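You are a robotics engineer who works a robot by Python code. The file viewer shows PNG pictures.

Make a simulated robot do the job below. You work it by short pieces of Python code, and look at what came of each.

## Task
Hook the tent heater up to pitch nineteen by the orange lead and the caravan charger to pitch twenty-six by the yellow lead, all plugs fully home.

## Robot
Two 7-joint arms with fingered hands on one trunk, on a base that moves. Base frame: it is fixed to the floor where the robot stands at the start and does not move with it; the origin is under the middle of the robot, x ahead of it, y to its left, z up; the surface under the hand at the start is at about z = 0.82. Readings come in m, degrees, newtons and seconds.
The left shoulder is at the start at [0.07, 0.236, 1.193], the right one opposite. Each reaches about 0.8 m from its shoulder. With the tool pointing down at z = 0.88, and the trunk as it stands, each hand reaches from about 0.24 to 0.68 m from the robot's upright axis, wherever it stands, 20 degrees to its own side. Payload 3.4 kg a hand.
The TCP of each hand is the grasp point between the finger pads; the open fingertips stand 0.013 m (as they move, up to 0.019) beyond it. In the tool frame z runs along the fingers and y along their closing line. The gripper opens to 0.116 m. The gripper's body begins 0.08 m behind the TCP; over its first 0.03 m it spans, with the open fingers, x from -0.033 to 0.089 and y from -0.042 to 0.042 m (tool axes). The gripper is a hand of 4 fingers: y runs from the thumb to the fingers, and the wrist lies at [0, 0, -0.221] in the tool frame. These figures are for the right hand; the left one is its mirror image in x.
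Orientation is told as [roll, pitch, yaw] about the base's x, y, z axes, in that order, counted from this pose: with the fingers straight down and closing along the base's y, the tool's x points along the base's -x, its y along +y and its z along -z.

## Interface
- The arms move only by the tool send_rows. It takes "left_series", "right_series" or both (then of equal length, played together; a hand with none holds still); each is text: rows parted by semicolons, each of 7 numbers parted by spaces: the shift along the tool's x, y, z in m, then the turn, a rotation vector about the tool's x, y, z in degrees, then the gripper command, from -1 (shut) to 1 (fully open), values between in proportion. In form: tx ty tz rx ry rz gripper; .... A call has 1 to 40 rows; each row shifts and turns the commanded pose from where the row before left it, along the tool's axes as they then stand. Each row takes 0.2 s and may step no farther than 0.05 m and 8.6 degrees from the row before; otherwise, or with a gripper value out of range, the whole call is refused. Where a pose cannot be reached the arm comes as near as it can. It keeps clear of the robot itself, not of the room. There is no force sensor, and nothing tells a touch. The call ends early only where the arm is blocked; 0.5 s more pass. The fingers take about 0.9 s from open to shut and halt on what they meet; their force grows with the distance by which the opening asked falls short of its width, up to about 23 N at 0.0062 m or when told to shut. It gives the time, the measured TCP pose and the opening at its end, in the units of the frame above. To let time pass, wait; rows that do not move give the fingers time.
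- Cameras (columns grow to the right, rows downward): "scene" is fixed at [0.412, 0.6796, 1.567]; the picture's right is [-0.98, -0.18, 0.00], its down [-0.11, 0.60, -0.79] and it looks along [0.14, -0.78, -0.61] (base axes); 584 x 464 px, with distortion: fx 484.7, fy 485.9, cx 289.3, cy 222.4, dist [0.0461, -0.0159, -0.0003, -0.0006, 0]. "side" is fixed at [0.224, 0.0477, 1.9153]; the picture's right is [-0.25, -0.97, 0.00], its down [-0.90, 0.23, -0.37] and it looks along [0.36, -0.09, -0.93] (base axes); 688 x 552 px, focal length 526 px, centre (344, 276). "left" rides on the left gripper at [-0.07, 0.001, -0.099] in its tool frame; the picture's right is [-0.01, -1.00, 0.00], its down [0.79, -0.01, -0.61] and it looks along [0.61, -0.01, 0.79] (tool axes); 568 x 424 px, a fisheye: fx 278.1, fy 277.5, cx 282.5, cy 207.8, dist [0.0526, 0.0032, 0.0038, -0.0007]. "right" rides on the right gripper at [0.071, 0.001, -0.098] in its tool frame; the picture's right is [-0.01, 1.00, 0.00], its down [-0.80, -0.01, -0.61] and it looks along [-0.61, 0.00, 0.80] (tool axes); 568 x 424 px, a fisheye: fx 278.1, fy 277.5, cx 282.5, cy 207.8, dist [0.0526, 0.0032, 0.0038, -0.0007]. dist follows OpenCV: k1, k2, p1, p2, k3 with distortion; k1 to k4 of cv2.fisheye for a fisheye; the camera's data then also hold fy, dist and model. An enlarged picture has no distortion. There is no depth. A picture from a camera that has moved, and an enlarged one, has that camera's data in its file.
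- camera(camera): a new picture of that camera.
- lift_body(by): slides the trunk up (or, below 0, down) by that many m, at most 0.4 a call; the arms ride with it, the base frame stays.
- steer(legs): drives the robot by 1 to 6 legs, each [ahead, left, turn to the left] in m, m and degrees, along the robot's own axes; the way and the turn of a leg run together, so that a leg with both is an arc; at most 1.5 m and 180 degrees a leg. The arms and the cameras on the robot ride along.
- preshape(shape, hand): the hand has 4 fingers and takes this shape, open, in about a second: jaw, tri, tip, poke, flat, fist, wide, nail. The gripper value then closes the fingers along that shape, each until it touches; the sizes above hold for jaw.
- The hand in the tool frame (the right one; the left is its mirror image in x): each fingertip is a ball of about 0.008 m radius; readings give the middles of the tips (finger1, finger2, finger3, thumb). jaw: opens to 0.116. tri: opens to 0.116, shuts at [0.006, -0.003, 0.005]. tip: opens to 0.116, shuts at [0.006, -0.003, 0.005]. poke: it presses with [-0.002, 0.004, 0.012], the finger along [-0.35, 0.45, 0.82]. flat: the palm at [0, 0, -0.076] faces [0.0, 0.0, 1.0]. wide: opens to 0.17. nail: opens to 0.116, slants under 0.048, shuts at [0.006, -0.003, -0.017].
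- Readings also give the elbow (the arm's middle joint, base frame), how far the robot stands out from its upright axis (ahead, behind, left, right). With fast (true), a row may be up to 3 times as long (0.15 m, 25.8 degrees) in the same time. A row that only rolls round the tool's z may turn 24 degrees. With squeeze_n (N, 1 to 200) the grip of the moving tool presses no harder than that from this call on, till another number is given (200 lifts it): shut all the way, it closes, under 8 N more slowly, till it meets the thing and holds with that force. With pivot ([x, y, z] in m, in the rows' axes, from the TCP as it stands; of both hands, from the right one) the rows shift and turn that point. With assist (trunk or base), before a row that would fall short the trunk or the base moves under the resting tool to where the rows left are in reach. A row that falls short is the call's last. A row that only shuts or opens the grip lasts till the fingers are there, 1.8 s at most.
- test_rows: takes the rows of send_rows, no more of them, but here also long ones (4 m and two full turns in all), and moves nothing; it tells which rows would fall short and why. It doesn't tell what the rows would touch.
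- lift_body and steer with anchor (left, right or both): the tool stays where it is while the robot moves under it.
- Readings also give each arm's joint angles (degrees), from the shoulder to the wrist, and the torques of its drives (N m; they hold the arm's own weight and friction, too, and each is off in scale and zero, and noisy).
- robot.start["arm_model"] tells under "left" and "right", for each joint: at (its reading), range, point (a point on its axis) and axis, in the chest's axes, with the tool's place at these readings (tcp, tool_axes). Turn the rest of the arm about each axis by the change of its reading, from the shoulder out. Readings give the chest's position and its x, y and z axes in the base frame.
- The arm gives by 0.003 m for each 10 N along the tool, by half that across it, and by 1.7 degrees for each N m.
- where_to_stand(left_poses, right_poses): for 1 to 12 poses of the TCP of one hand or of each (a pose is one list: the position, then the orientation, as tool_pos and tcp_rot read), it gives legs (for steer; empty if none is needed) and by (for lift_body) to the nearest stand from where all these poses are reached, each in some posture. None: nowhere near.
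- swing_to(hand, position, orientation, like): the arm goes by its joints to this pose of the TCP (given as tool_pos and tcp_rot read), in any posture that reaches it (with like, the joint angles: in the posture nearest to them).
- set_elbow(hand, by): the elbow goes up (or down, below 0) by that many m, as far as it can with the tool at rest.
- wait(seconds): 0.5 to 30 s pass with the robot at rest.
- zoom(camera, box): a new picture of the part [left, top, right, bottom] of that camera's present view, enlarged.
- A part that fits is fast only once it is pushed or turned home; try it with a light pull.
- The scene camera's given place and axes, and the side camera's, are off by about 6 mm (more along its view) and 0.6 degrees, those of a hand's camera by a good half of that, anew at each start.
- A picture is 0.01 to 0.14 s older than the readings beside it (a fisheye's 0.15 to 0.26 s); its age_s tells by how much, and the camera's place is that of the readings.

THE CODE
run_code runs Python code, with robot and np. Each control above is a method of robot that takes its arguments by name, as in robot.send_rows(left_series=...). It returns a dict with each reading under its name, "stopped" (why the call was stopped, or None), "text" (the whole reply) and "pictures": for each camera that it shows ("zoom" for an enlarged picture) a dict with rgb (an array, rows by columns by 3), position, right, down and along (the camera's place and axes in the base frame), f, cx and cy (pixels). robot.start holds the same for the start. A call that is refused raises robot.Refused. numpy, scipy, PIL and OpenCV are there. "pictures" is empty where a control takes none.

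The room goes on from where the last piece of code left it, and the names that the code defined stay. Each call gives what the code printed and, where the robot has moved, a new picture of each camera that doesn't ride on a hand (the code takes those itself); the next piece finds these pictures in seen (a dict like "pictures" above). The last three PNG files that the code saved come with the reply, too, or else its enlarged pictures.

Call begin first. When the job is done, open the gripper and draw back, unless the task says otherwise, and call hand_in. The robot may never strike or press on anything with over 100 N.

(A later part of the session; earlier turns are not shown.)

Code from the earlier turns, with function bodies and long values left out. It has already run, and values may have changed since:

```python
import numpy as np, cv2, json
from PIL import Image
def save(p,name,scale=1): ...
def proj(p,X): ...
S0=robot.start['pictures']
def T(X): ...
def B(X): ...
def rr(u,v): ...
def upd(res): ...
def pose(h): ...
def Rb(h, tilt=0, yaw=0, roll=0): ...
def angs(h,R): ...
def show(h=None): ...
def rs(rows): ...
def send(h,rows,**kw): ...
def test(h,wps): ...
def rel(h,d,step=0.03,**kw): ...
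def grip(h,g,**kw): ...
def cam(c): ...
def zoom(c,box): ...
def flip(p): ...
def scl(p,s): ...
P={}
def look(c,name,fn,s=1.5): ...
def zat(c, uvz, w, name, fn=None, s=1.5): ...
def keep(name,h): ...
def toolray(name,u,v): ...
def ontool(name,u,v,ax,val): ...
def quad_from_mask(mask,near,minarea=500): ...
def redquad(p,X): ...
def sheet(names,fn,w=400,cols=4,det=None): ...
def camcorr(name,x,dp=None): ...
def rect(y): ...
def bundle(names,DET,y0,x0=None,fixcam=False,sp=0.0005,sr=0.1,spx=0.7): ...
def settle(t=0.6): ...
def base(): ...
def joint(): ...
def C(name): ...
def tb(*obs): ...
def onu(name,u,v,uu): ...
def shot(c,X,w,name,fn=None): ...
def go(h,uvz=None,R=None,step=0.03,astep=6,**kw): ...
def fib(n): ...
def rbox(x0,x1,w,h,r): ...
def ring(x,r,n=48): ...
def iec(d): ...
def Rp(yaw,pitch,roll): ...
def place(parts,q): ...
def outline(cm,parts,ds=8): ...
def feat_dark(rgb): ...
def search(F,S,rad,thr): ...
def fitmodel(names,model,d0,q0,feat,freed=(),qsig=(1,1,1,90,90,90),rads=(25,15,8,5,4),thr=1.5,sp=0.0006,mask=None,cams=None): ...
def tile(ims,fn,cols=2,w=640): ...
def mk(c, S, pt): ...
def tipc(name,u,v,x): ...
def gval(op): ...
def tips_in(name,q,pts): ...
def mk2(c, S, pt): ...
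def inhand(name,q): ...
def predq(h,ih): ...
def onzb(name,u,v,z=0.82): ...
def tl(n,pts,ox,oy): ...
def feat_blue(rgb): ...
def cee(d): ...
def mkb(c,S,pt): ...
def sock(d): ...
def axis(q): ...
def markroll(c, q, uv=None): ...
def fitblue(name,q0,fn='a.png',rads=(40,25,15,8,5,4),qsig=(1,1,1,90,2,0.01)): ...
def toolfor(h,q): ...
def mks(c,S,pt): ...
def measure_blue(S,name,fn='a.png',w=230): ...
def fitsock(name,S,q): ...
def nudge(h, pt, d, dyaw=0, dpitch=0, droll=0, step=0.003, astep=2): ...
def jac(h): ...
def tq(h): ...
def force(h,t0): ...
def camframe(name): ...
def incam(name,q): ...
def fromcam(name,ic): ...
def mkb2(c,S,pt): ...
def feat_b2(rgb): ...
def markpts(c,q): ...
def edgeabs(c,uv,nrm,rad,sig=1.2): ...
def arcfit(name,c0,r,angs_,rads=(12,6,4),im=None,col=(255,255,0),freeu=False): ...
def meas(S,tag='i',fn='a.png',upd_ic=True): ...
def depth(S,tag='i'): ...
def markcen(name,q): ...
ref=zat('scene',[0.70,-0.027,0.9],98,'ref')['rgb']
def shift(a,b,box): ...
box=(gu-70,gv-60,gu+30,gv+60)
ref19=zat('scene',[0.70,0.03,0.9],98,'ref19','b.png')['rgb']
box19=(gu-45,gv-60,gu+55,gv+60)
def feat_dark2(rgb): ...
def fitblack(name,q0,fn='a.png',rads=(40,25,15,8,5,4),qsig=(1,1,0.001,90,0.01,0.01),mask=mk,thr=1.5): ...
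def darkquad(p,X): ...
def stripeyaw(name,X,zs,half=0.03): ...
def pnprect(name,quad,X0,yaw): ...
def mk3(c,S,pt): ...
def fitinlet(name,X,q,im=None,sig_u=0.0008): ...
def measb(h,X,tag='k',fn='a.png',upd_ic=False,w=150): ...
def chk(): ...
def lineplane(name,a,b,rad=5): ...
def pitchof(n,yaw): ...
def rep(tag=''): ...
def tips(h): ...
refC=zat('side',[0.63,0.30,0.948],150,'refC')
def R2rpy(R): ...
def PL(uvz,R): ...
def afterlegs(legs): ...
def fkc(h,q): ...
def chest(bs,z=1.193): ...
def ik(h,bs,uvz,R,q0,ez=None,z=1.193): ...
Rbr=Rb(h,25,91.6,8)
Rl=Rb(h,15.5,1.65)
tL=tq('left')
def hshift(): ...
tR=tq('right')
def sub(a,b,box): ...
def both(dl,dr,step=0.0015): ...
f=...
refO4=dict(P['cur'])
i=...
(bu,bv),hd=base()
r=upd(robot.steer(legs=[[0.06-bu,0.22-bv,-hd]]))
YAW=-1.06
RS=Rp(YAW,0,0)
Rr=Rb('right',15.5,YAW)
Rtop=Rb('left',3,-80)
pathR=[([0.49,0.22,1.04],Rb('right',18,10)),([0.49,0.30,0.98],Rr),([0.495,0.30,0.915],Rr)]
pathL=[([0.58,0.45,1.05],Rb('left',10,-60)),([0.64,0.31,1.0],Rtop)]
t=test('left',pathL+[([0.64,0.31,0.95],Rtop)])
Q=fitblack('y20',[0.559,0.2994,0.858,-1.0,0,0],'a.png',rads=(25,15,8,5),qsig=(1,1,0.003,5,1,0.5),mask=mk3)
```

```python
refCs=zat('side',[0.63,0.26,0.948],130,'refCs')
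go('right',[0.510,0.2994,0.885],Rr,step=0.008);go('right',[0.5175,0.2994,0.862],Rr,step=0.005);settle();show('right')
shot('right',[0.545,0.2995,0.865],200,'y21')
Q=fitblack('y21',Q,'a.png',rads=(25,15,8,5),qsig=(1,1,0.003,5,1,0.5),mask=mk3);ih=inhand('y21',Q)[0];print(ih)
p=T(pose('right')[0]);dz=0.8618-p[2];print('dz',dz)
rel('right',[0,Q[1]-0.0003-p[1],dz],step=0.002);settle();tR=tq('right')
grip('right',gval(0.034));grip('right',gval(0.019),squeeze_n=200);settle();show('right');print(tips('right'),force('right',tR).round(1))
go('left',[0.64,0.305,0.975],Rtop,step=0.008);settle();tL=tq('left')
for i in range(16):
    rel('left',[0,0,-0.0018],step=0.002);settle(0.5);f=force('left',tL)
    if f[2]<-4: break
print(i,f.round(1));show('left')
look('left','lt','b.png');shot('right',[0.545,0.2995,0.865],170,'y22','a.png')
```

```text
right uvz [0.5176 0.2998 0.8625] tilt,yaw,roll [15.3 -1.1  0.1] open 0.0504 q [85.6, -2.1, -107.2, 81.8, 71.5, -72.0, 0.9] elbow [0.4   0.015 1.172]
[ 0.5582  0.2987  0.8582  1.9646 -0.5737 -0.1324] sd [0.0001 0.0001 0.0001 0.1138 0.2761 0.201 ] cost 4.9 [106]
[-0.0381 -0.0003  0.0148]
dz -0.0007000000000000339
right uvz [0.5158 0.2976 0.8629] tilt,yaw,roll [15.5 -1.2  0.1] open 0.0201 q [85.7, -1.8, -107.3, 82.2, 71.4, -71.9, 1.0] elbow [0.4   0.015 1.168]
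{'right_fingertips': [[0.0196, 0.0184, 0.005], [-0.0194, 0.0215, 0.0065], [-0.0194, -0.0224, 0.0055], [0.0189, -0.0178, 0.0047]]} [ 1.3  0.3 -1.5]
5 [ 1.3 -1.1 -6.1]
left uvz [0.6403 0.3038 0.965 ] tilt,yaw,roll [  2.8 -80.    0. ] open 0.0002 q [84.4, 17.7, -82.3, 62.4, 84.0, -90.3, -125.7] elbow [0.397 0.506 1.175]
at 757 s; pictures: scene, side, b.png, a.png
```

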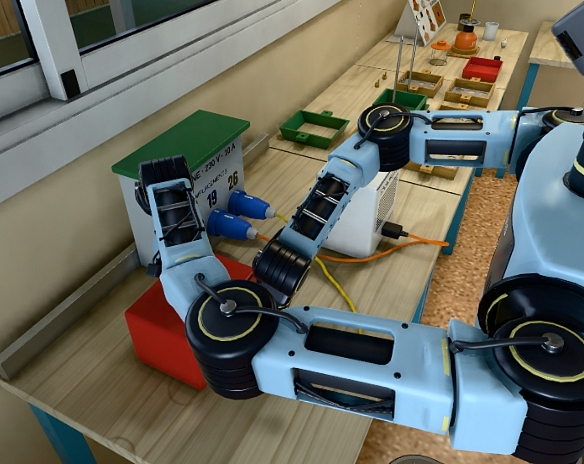

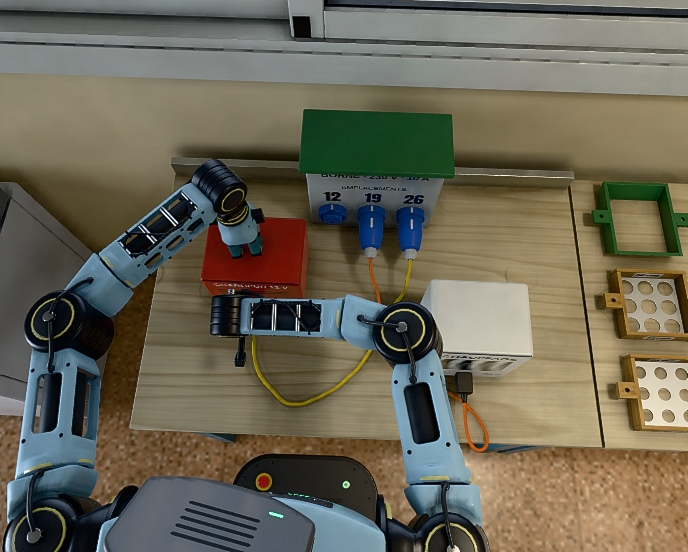

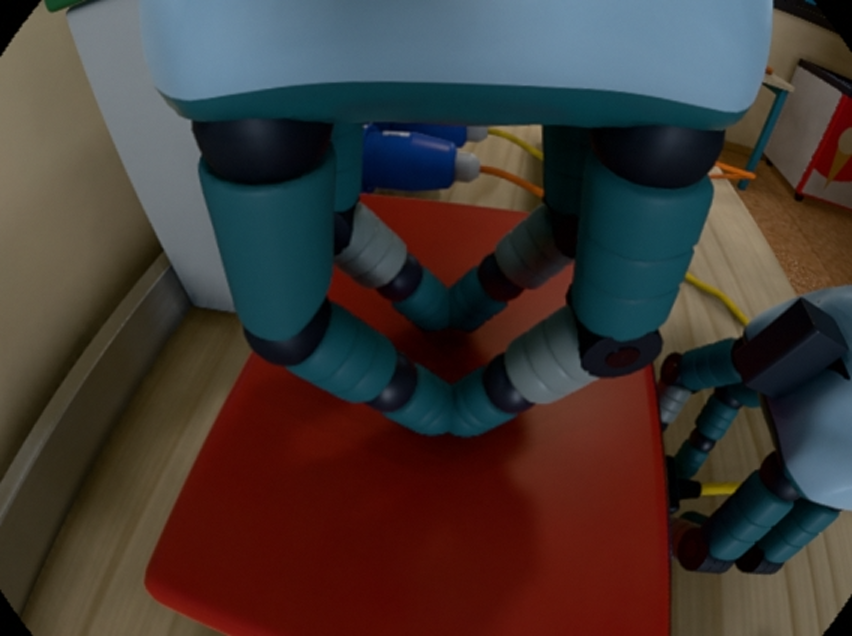

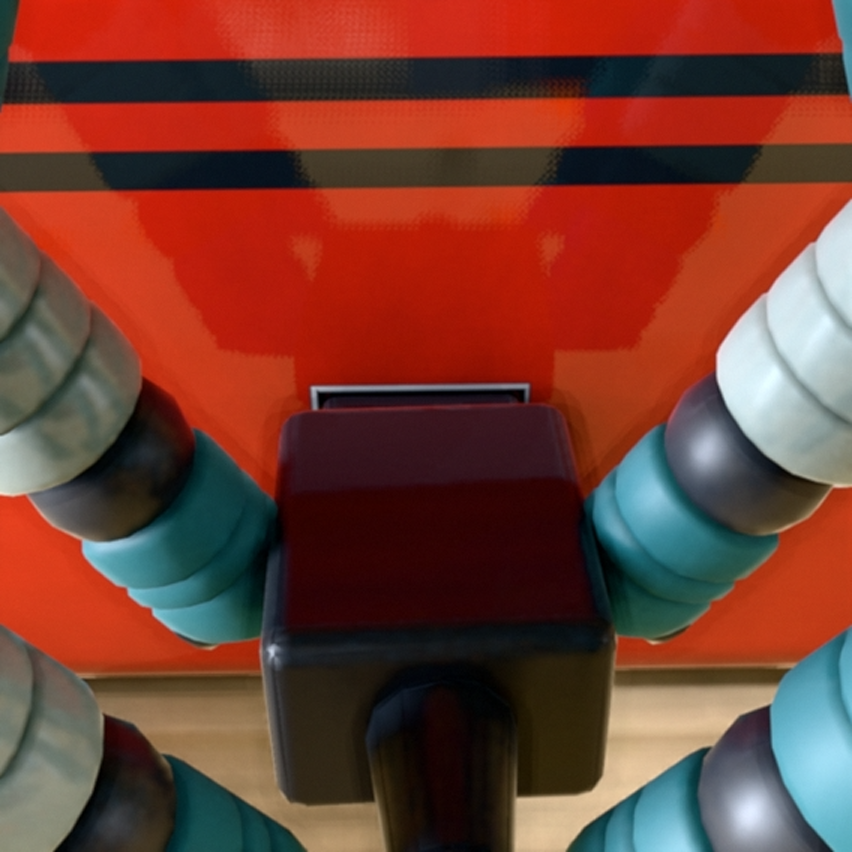

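```python
for i in range(6):
    rel('left',[0,0,-0.0012],step=0.002);settle(0.5);f=force('left',tL)
    if f[2]<-17: break
print('press',f.round(1))
refCs2=zat('side',[0.63,0.26,0.948],130,'refCs2','b.png')
pc=cam('right');uu,vv=proj(pc,B([0.552,0.2995,0.872]))[0];boxR=[uu-50,vv-45,uu+50,vv+45]
def gapv():
    z=flip(zoom('right',boxR));im=z['rgb'];H,W=im.shape[:2];col=im[:,int(W*0.42):int(W*0.58)].astype(float).mean(1)[:,0]
    g=np.gradient(cv2.GaussianBlur(col[:,None],(0,0),1.2)[:,0]);e=[int(i) for i in range(2,H-2) if abs(g[i])>8 and abs(g[i])>=abs(g[i-1]) and abs(g[i])>abs(g[i+1])]
    return e,im
def cshift():
    a=zat('side',[0.63,0.26,0.948],130,'curs');return sub(refCs2['rgb'],a['rgb'],(680,100,860,260))
e,im=gapv();print(e,cshift());ims=[im];pR0=T(pose('right')[0])
for i in range(14):
    rel('right',RS@np.array([0.0015,0,0]),step=0.0015);settle(0.5)
    fr=force('right',tR);fl=force('left',tL);e,im=gapv();ims.append(im);cs=cshift()
    print(i,((T(pose('right')[0])-pR0)*1e3).round(1),'FR',fr.round(1),'FL',fl.round(1),e,cs)
    if fr[0]>23 or abs(cs[1])>25: break
tile(ims,'a.png',5,250)
```

```text
press [  3.8  -0.2 -19.1]
[3, 59, 104, 332, 337, 353, 358] (0, 0, 1.0)
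0 [ 0.   0.  -0.1] FR [-1.4 -0.7 -0.3] FL [  4.2  -0.  -19.6] [3, 59, 104, 332, 337, 354, 358] (0, 0, 1.0)
1 [ 0.3 -0.1  0. ] FR [ 3.  -1.5  0.9] FL [  3.1   0.3 -19.5] [5, 60, 105, 333, 339, 355, 360] (0, 0, 1.0)
2 [-0.3 -0.5  0.2] FR [ 6.1 -1.8  0.3] FL [  2.2   0.6 -17.6] [9, 64, 110, 334, 337, 343, 357, 361] (0, 0, 1.0)
3 [ 0.2 -0.4  0.6] FR [ 8.  -1.1  0.3] FL [  2.1   0.1 -18.6] [15, 70, 115, 339, 343, 348, 359, 363] (0, 0, 1.0)
4 [ 1.6 -0.1 -0.2] FR [ 9.5 -2.2 -0.4] FL [  2.    1.  -17.7] [12, 67, 113, 341, 346, 358, 362] (0, 0, 1.0)
5 [ 1.9 -1.  -0.7] FR [11.8 -1.2 -0.5] FL [  0.8   0.7 -17.1] [15, 70, 116, 345, 350, 358, 363] (0, 0, 1.0)
6 [ 2.2 -1.1 -0.8] FR [13.  -2.5 -0.6] FL [  0.5   1.2 -16.4] [14, 70, 116, 345, 350, 358, 363] (0, 0, 1.0)
7 [ 3.2 -1.1  0.1] FR [15.3 -1.7 -0.7] FL [ -0.3   1.1 -16.7] [16, 72, 118, 348, 353, 359, 363] (0, 0, 1.0)
8 [ 4.1 -0.7 -0.2] FR [15.6 -1.2 -0.7] FL [ -1.3   0.6 -16.3] [20, 76, 122, 349, 357, 360, 364] (0, -4, 0.99)
9 [7.1 1.5 0.3] FR [12.8  0.1 -0.7] FL [ -0.4  -0.  -17.1] [29, 86, 133, 363] (0, -4, 0.99)
10 [8.8 1.  0.3] FR [13.9  0.7 -1.1] FL [ -0.9   0.  -16.5] [32, 89, 136, 363] (0, -4, 0.99)
11 [8.9 1.  0.4] FR [16.1 -0.3 -1.1] FL [ -1.6   0.5 -16.2] [33, 90, 137, 364] (0, -4, 0.99)
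12 [ 9.9 -0.1  0. ] FR [17.8 -0.  -2.6] FL [ -2.7  -0.3 -16.3] [33, 90, 137, 363] (-2, -10, 0.96)
13 [11.2  0.8 -0.1] FR [17.6 -0.4 -1.3] FL [ -2.6  -0.3 -16.7] [35, 92, 139, 364] (-2, -11, 0.93)
at 776 s; pictures: scene, side, b.png, a.png
```

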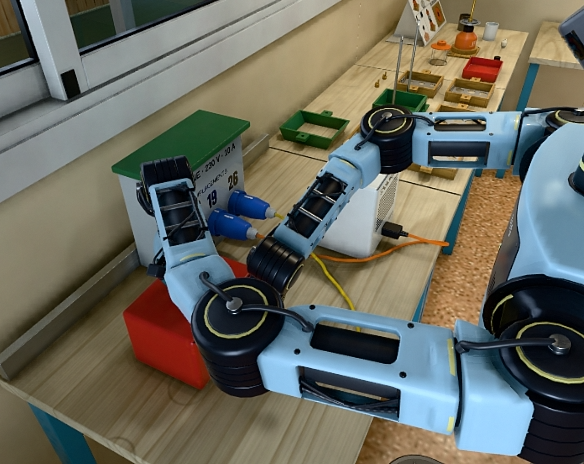

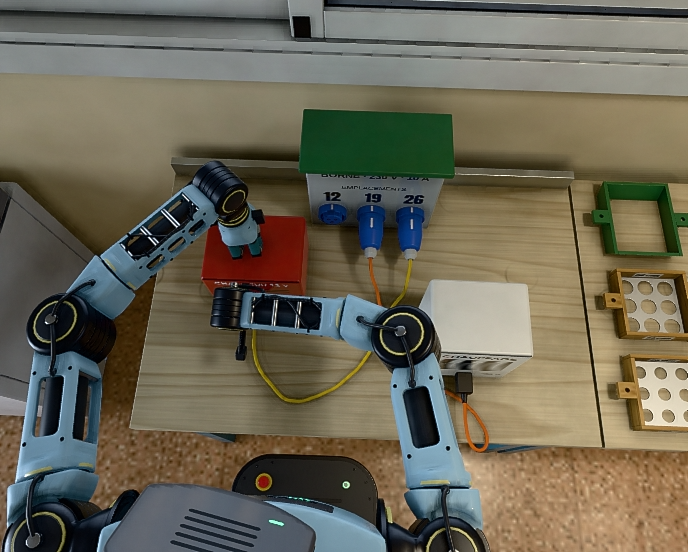

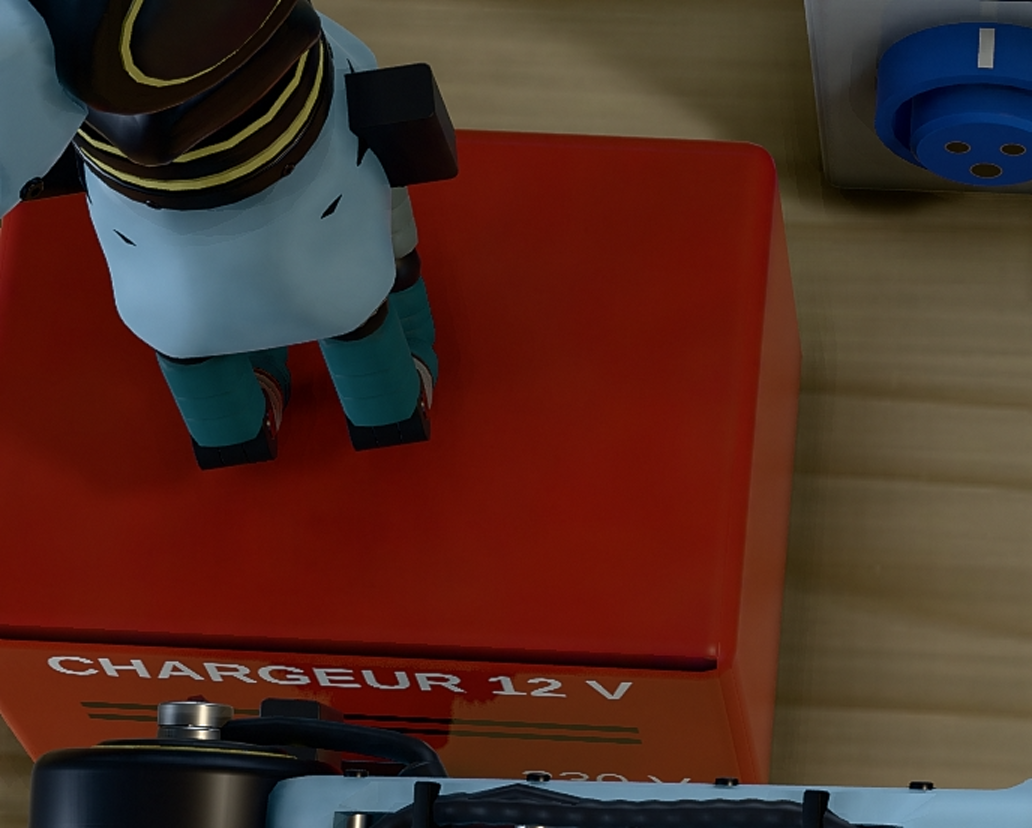

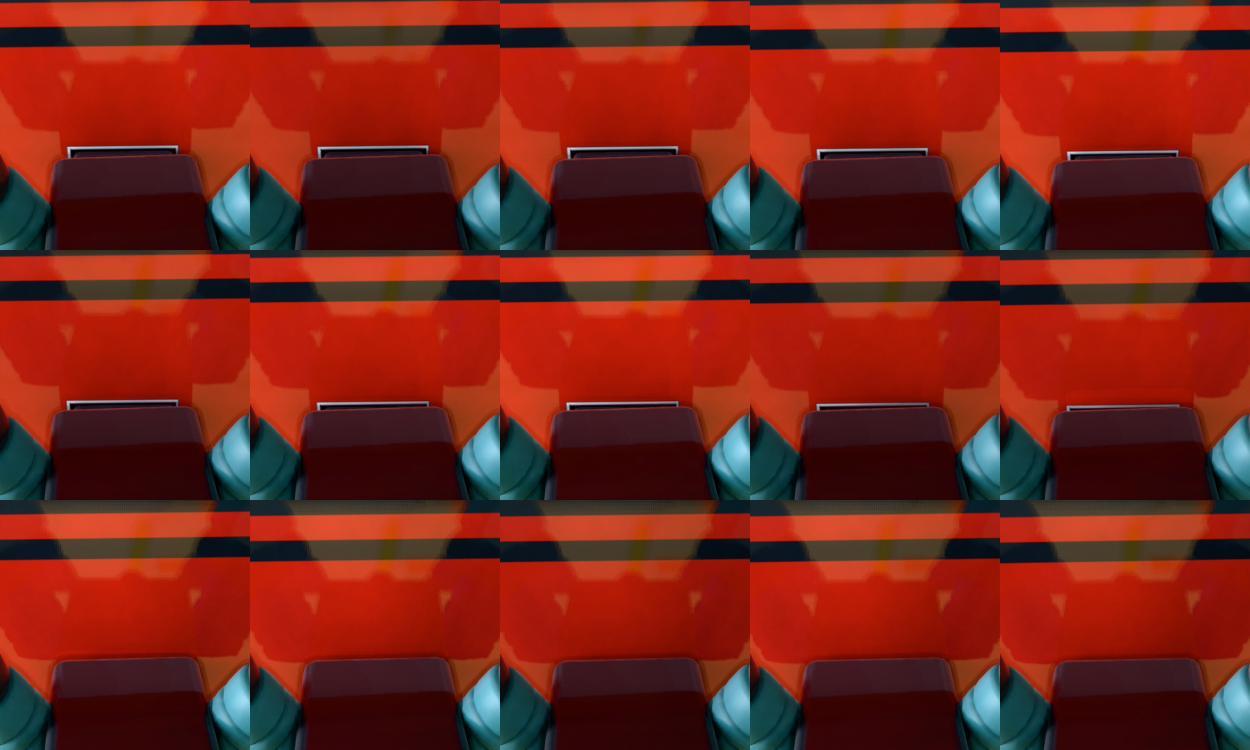

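```python
rel('left',[0,0,-0.003],step=0.0015);rel('left',RS@np.array([-0.002,0,0]),step=0.001);settle(0.5);ims=[]
for i in range(5):
    both([-0.001,0,0],[0.0012,0,0]);settle(0.5)
    fr=force('right',tR);fl=force('left',tL);e,im=gapv();ims.append(im);cs=cshift()
    print(i,((T(pose('right')[0])-pR0)*1e3).round(1),'FR',fr.round(1),'FL',fl.round(1),e,cs)
    if fr[0]>24: break
print('ease and pull')
for i in range(14):
    fr=force('right',tR);fl=force('left',tL)
    both([np.clip(-fl[0]/3,0,2)*1e-3,0,0],[-0.0025 if fr[0]>5 else -0.0012,0,0]);settle(0.5)
    fr=force('right',tR);fl=force('left',tL);e,im=gapv();ims.append(im);cs=cshift()
    print(i,((T(pose('right')[0])-pR0)*1e3).round(1),'FR',fr.round(1),'FL',fl.round(1),e,cs)
    if fr[0]<-7.5: break
tile(ims,'a.png',5,250)
```

```text
0 [11.6  1.1  0. ] FR [21.7  0.6 -0.5] FL [ -6.6  -1.8 -20.6] [37, 94, 141, 366] (-2, -12, 0.93)
1 [13.8 -0.2  1. ] FR [20.2  0.8 -0.3] FL [ -4.9  -1.4 -20.4] [37, 94, 141, 366] (-2, -10, 0.88)
2 [13.9 -0.2  1. ] FR [21.4  0.9 -0.2] FL [ -5.5  -1.2 -20. ] [38, 95, 142, 367] (-2, -11, 0.88)
3 [14.4 -1.1  1.2] FR [22.3  0.9  2.6] FL [ -6.6  -1.1 -20.2] [40, 97, 144, 369] (-2, -8, 0.85)
4 [14.4 -1.1  1.2] FR [22.4  1.   2.2] FL [ -6.7  -1.1 -20.6] [40, 97, 144, 369] (-2, -8, 0.85)
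ease and pull
0 [14.1 -1.3  1. ] FR [17.1 -1.8  0.5] FL [ -3.5  -1.3 -22.7] [38, 95, 142, 367] (-2, -8, 0.85)
1 [13.7 -1.1  1.2] FR [11.7  0.6  2.4] FL [  2.1  -3.9 -23.4] [39, 96, 143, 367] (-2, -9, 0.85)
2 [14.5 -0.2  0. ] FR [6.4 0.2 0.6] FL [  3.5  -4.2 -24.5] [36, 93, 140, 365] (-2, -8, 0.85)
3 [14.  -0.2  0. ] FR [-1.5  0.8  2.1] FL [  5.8  -4.7 -25.8] [35, 92, 139, 363] (-2, -8, 0.85)
4 [14.3 -0.6  0.1] FR [-4.6 -0.2  1.6] FL [  6.2  -4.3 -25.9] [35, 91, 138, 362] (-2, -8, 0.85)
5 [14.1 -0.7 -0.3] FR [-5.9 -0.8 -0.7] FL [  6.1  -4.  -26.3] [30, 86, 133, 360] (-2, -8, 0.85)
6 [13.7 -0.5 -0.4] FR [-10.2   1.3   0.3] FL [  7.2  -5.  -26.9] [27, 84, 131, 358] (-2, -8, 0.85)
at 791 s; pictures: scene, side, a.png
```

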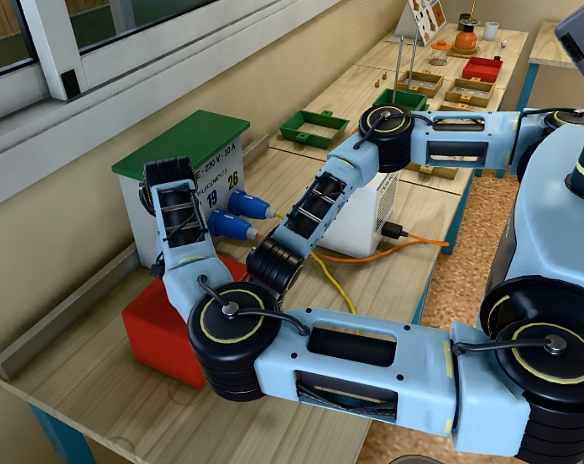

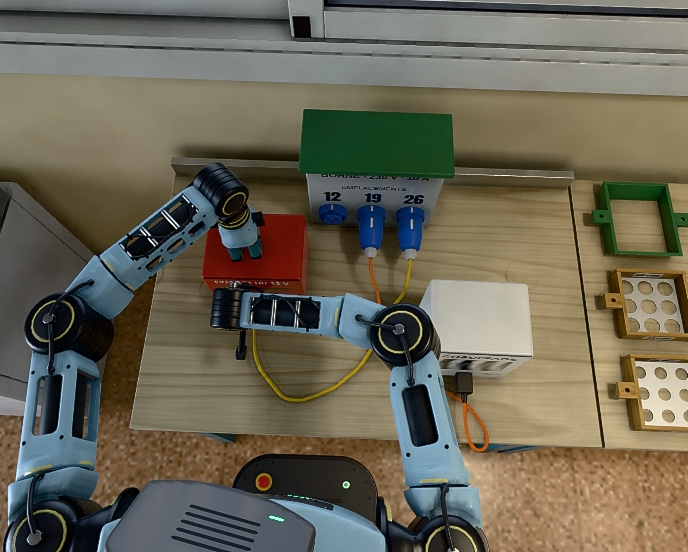

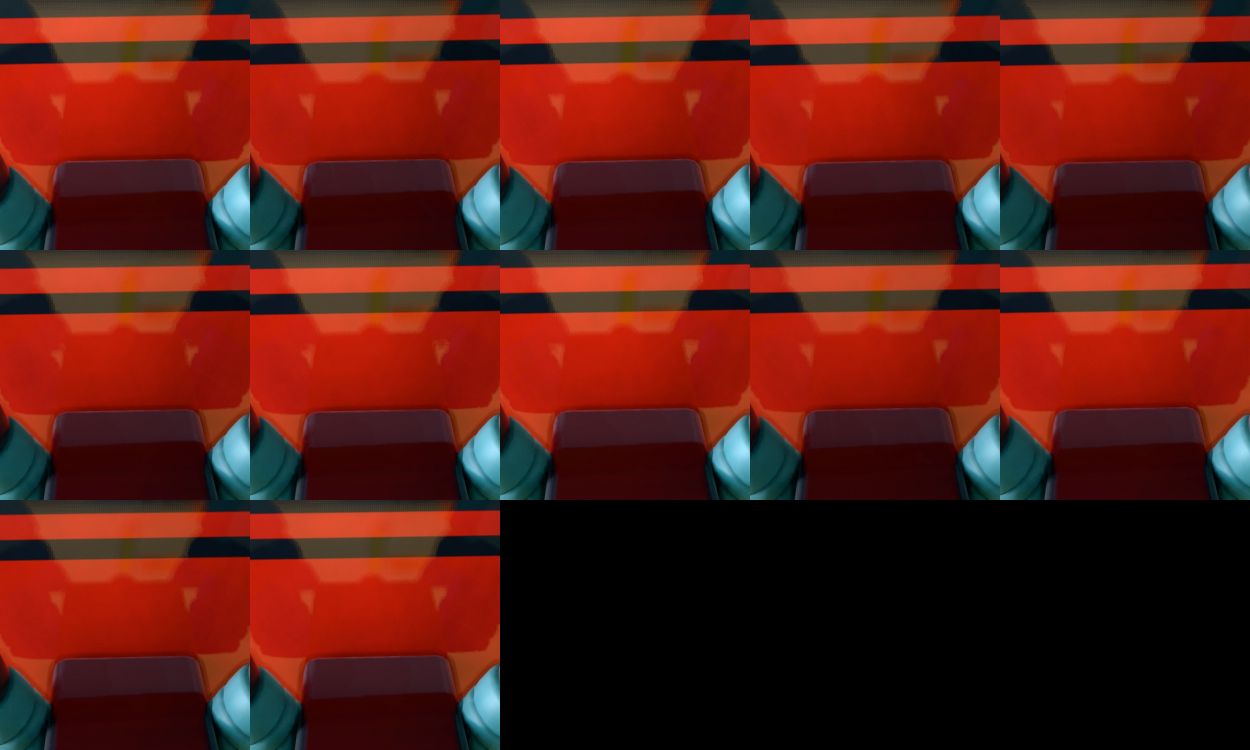

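```python
for i in range(8):
    both([-0.0005,0,0],[0.002,0,0]);settle(0.5);fr=force('right',tR)
    if fr[0]>13: break
print(fr.round(1),force('left',tL).round(1),gapv()[0])
for i in range(6):
    fr=force('right',tR)
    if fr[0]<3: break
    rel('right',RS@np.array([-min(fr[0]/3.2,2.2)*1e-3,0,0]),step=0.002);settle(0.5)
print(force('right',tR).round(1),gapv()[0])
grip('right',gval(0.035));grip('right',gval(0.052));settle();print(gapv()[0])
rel('right',[-0.012,0,0.02],step=0.005);rel('right',[-0.025,0,0.05],step=0.01)
rel('left',[0,0,0.015],step=0.003);rel('left',[0,0,0.05],step=0.015);settle()
shot('right',[0.55,0.2995,0.865],150,'y25','a.png')
show('left');show('right')
```

```text
[17.8  2.4 -2.4] [ -5.   -3.5 -20.8] [35, 92, 139, 366]
[ 1.9 -1.6 -1.7] [32, 89, 136, 362]
[37, 95, 142, 370]
left uvz [0.6345 0.3057 1.0199] tilt,yaw,roll [  3. -80.   0.] open 0.0002 q [88.4, 18.7, -78.6, 64.9, 85.5, -96.6, -124.1] elbow [0.398 0.511 1.198]
right uvz [0.4968 0.2971 0.932 ] tilt,yaw,roll [15.6 -0.9 -0.1] open 0.0519 q [92.1, 1.1, -100.9, 91.3, 75.7, -79.7, 3.6] elbow [ 0.404 -0.002  1.204]
at 812 s; pictures: scene, side, a.png
```

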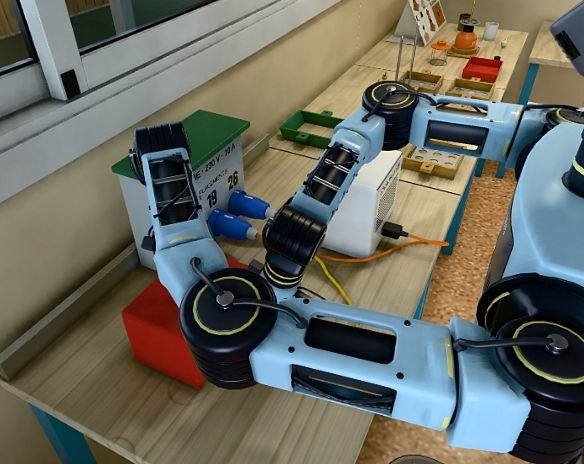

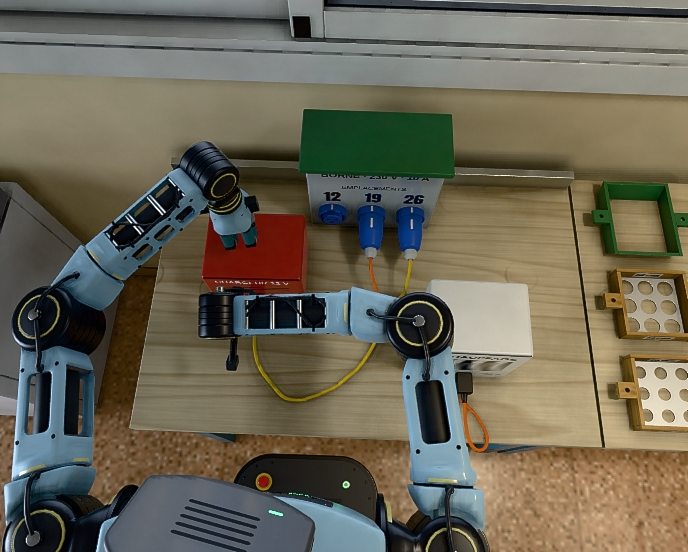

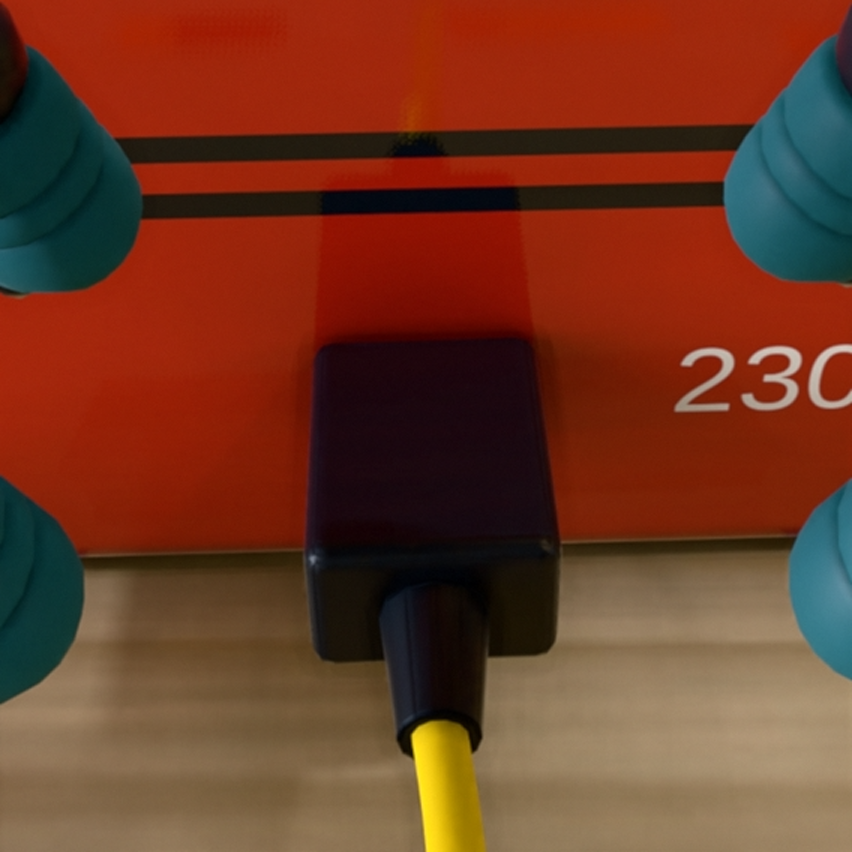

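```python
pathL=[([0.58,0.45,1.07],Rb('left',10,-55)),([0.48,0.49,1.09],Rb('left',15,-20))]
pathR=[([0.48,0.28,1.02],Rb('right',16,5)),([0.48,0.10,1.11],Rb('right',20,25))]
for hh,pp in (('left',pathL),('right',pathR)):
    t=test(hh,pp);print(t[:60]);assert t.startswith('every')
    for p,R in pp: go(hh,p,R,step=0.025)
    grip(hh,1)
r=upd(robot.steer(legs=[[-0.22,0,0],[0,-0.15,0]]));print(r.get('stopped'),base());settle(3)
a=zat('scene',[0.70,-0.027,0.9],98,'f26');b=zat('scene',[0.70,0.03,0.9],98,'f19')
g=lambda x: x['rgb'] if isinstance(x,dict) else x
print('26',shift(g(ref),a['rgb'],box),'19',shift(g(ref19),b['rgb'],box19))
c=zat('scene',[0.555,0.298,0.86],70,'fc');d=zat('scene',[0.41,-0.134,0.865],60,'fh')
e=zat('side',[0.72,0.04,0.9],150,'fp','b.png')
f1=zat('side',[0.555,0.298,0.86],70,'fcs');f2=zat('side',[0.41,-0.134,0.865],70,'fhs')
tile([c['rgb'],d['rgb'],f1['rgb'],f2['rgb']],'a.png',2,600);save(b,'c.png')
```

```text
every row is in reach
left fingertips at the last pose, as n
every row is in reach
right fingertips at the last pose, as 
None (array([-0.1599,  0.0715]), -0.29999999999999893)
26 (np.int64(-1), np.int64(0), 0.95) 19 (np.int64(-1), np.int64(0), 0.97)
at 829 s; pictures: scene, side, b.png, a.png, c.png
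```

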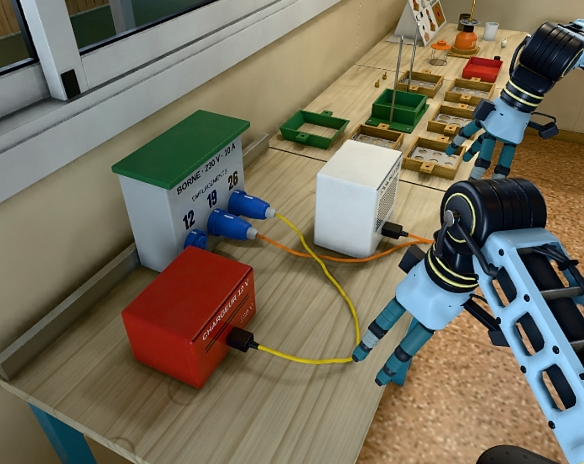

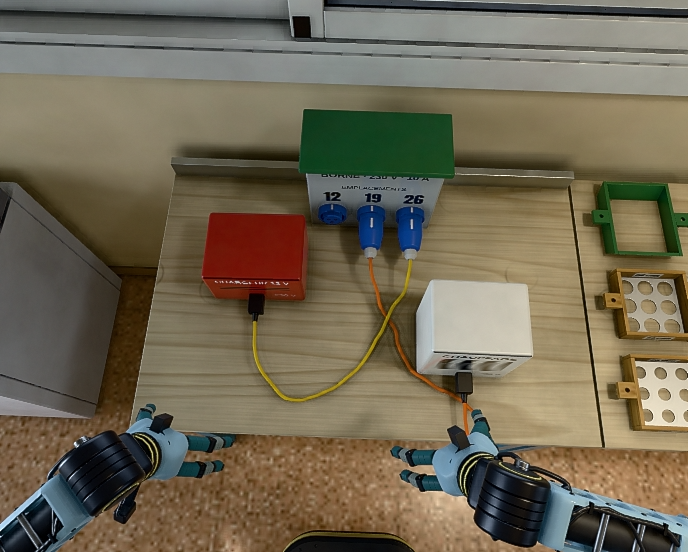

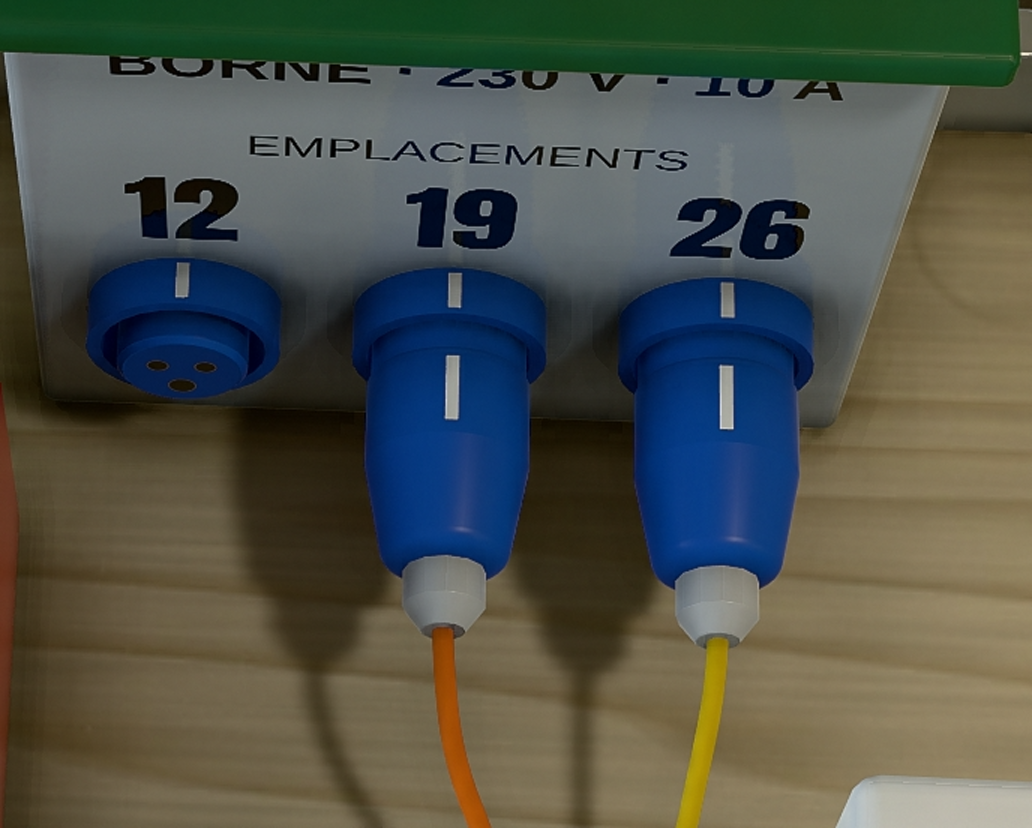

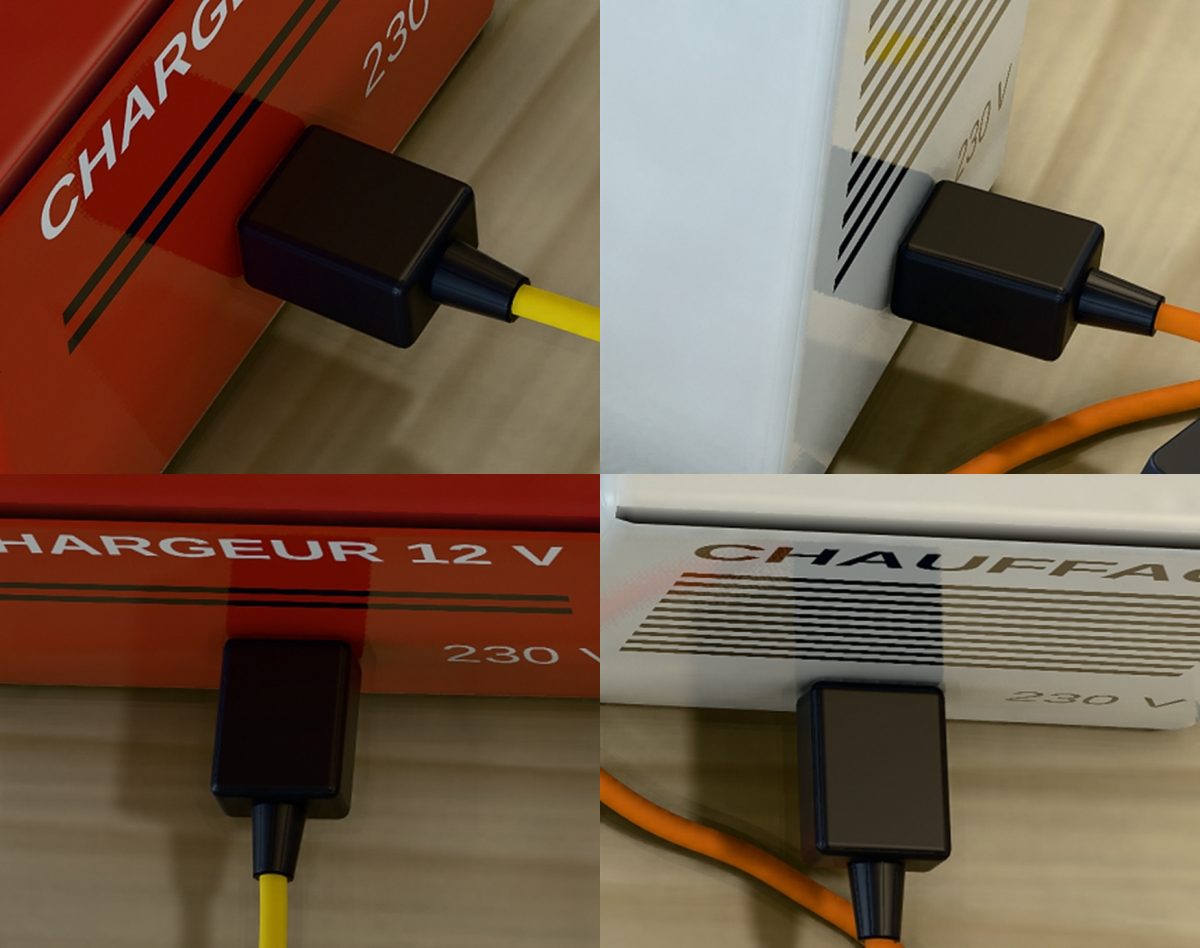

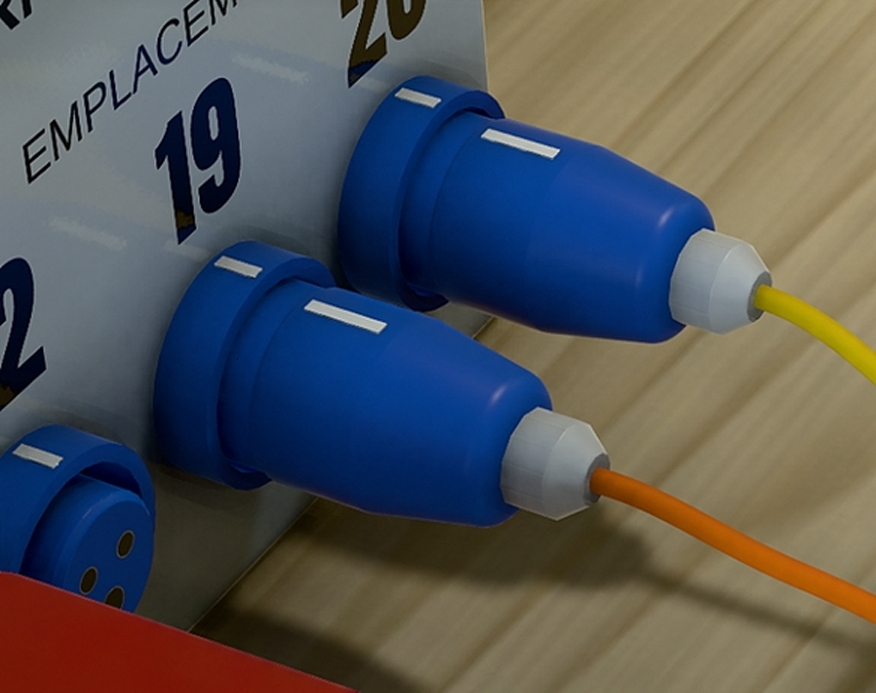

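```python
s0=S0['side']['rgb'];s1=cam('side')['rgb'];c0=S0['scene']['rgb'];c1=cam('scene')['rgb']
ov=lambda a,b:(0.5*a.astype(float)+0.5*b.astype(float)).astype(np.uint8)
Image.fromarray(cv2.resize(ov(s0,s1),None,fx=1.6,fy=1.6,interpolation=cv2.INTER_CUBIC)).save('a.png')
Image.fromarray(cv2.resize(ov(c0,c1),None,fx=1.8,fy=1.8,interpolation=cv2.INTER_CUBIC)).save('b.png')
z=zat('side',[0.63,0.30,0.948],150,'fin1');print('charger px',shift(refC['rgb'],z['rgb'],(720,130,900,290)))
print('heater px',hshift())
show('left');show('right')
```

```text
charger px (-4, -26, 0.94)
heater px ((-6, 8, 0.96), (15, 0, 0.9))
left uvz [0.2616 0.3492 1.0898] tilt,yaw,roll [ 14.7 -20.1  -0.1] open 0.1161 q [85.4, 76.9, -64.1, 125.0, 94.4, -95.0, -61.7] elbow [0.    0.569 1.203]
right uvz [ 0.2601 -0.0411  1.1101] tilt,yaw,roll [20. 25.  0.] open 0.1158 q [105.0, 50.5, -81.6, 125.3, 93.9, -87.8, -39.0] elbow [ 0.094 -0.359  1.253]
at 829 s; pictures: a.png, b.png
```

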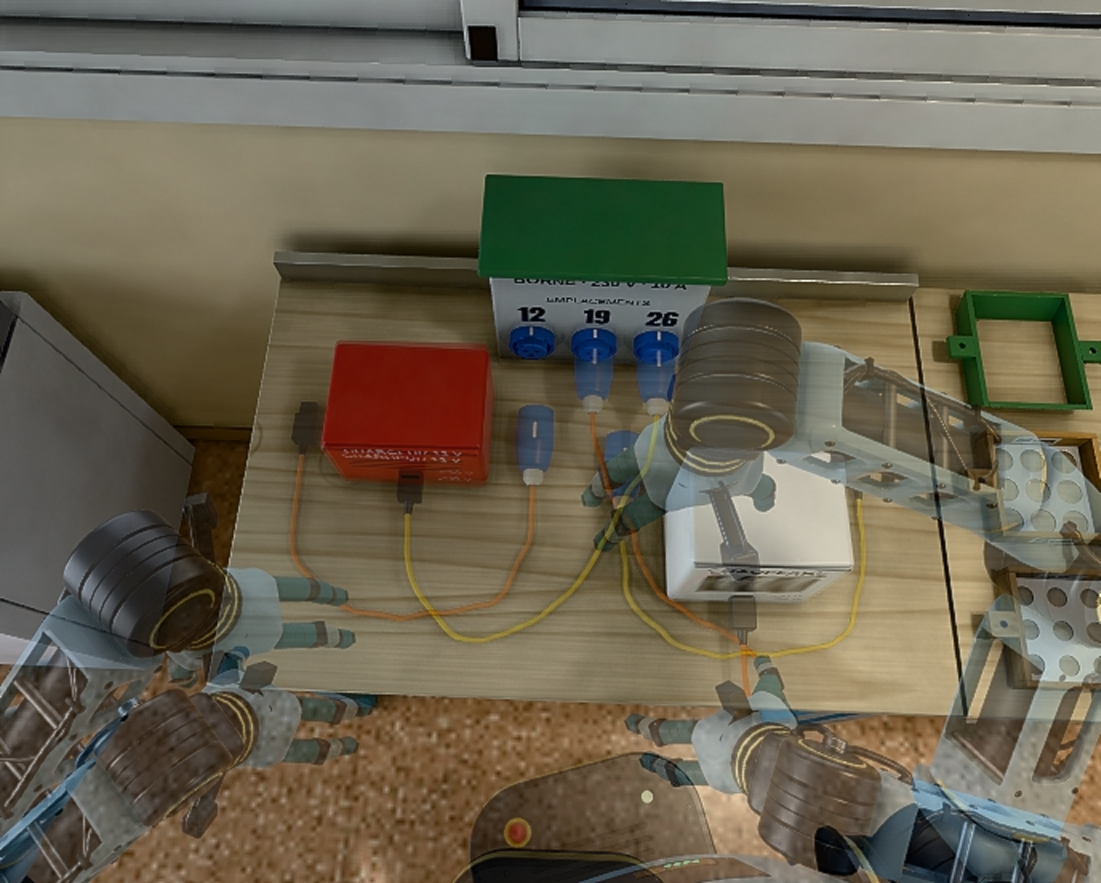

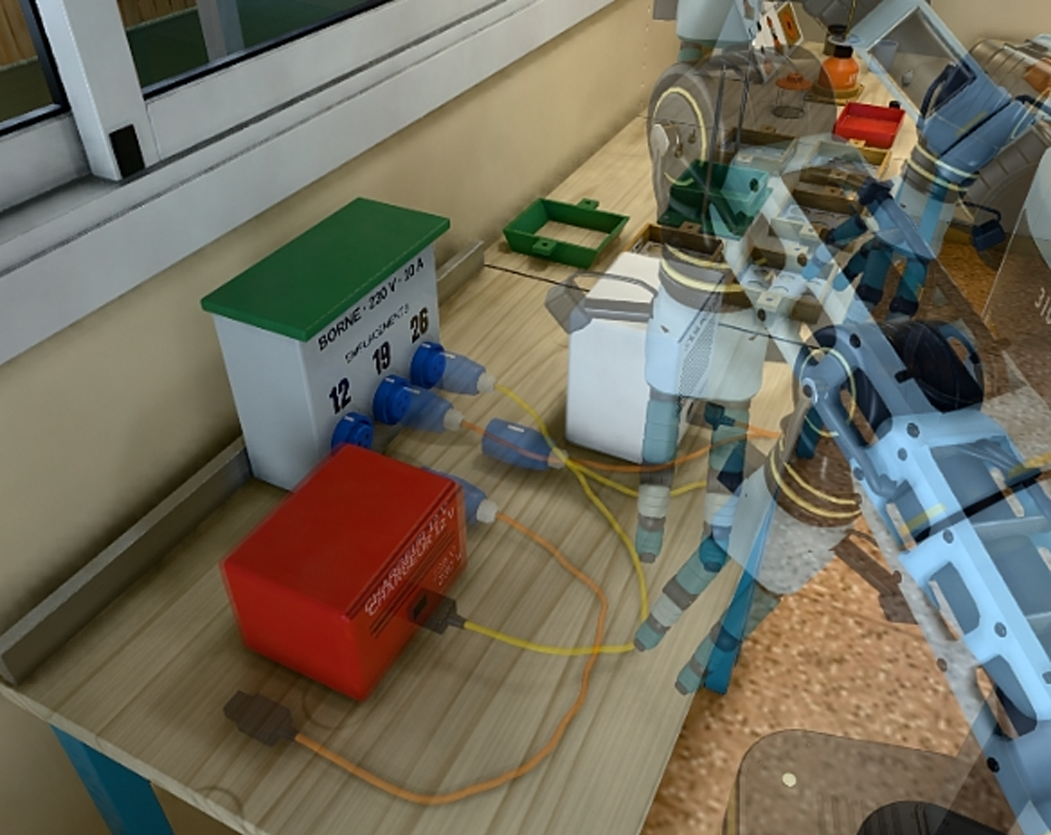

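Request:
hand_in()

```text
Handed in.
```

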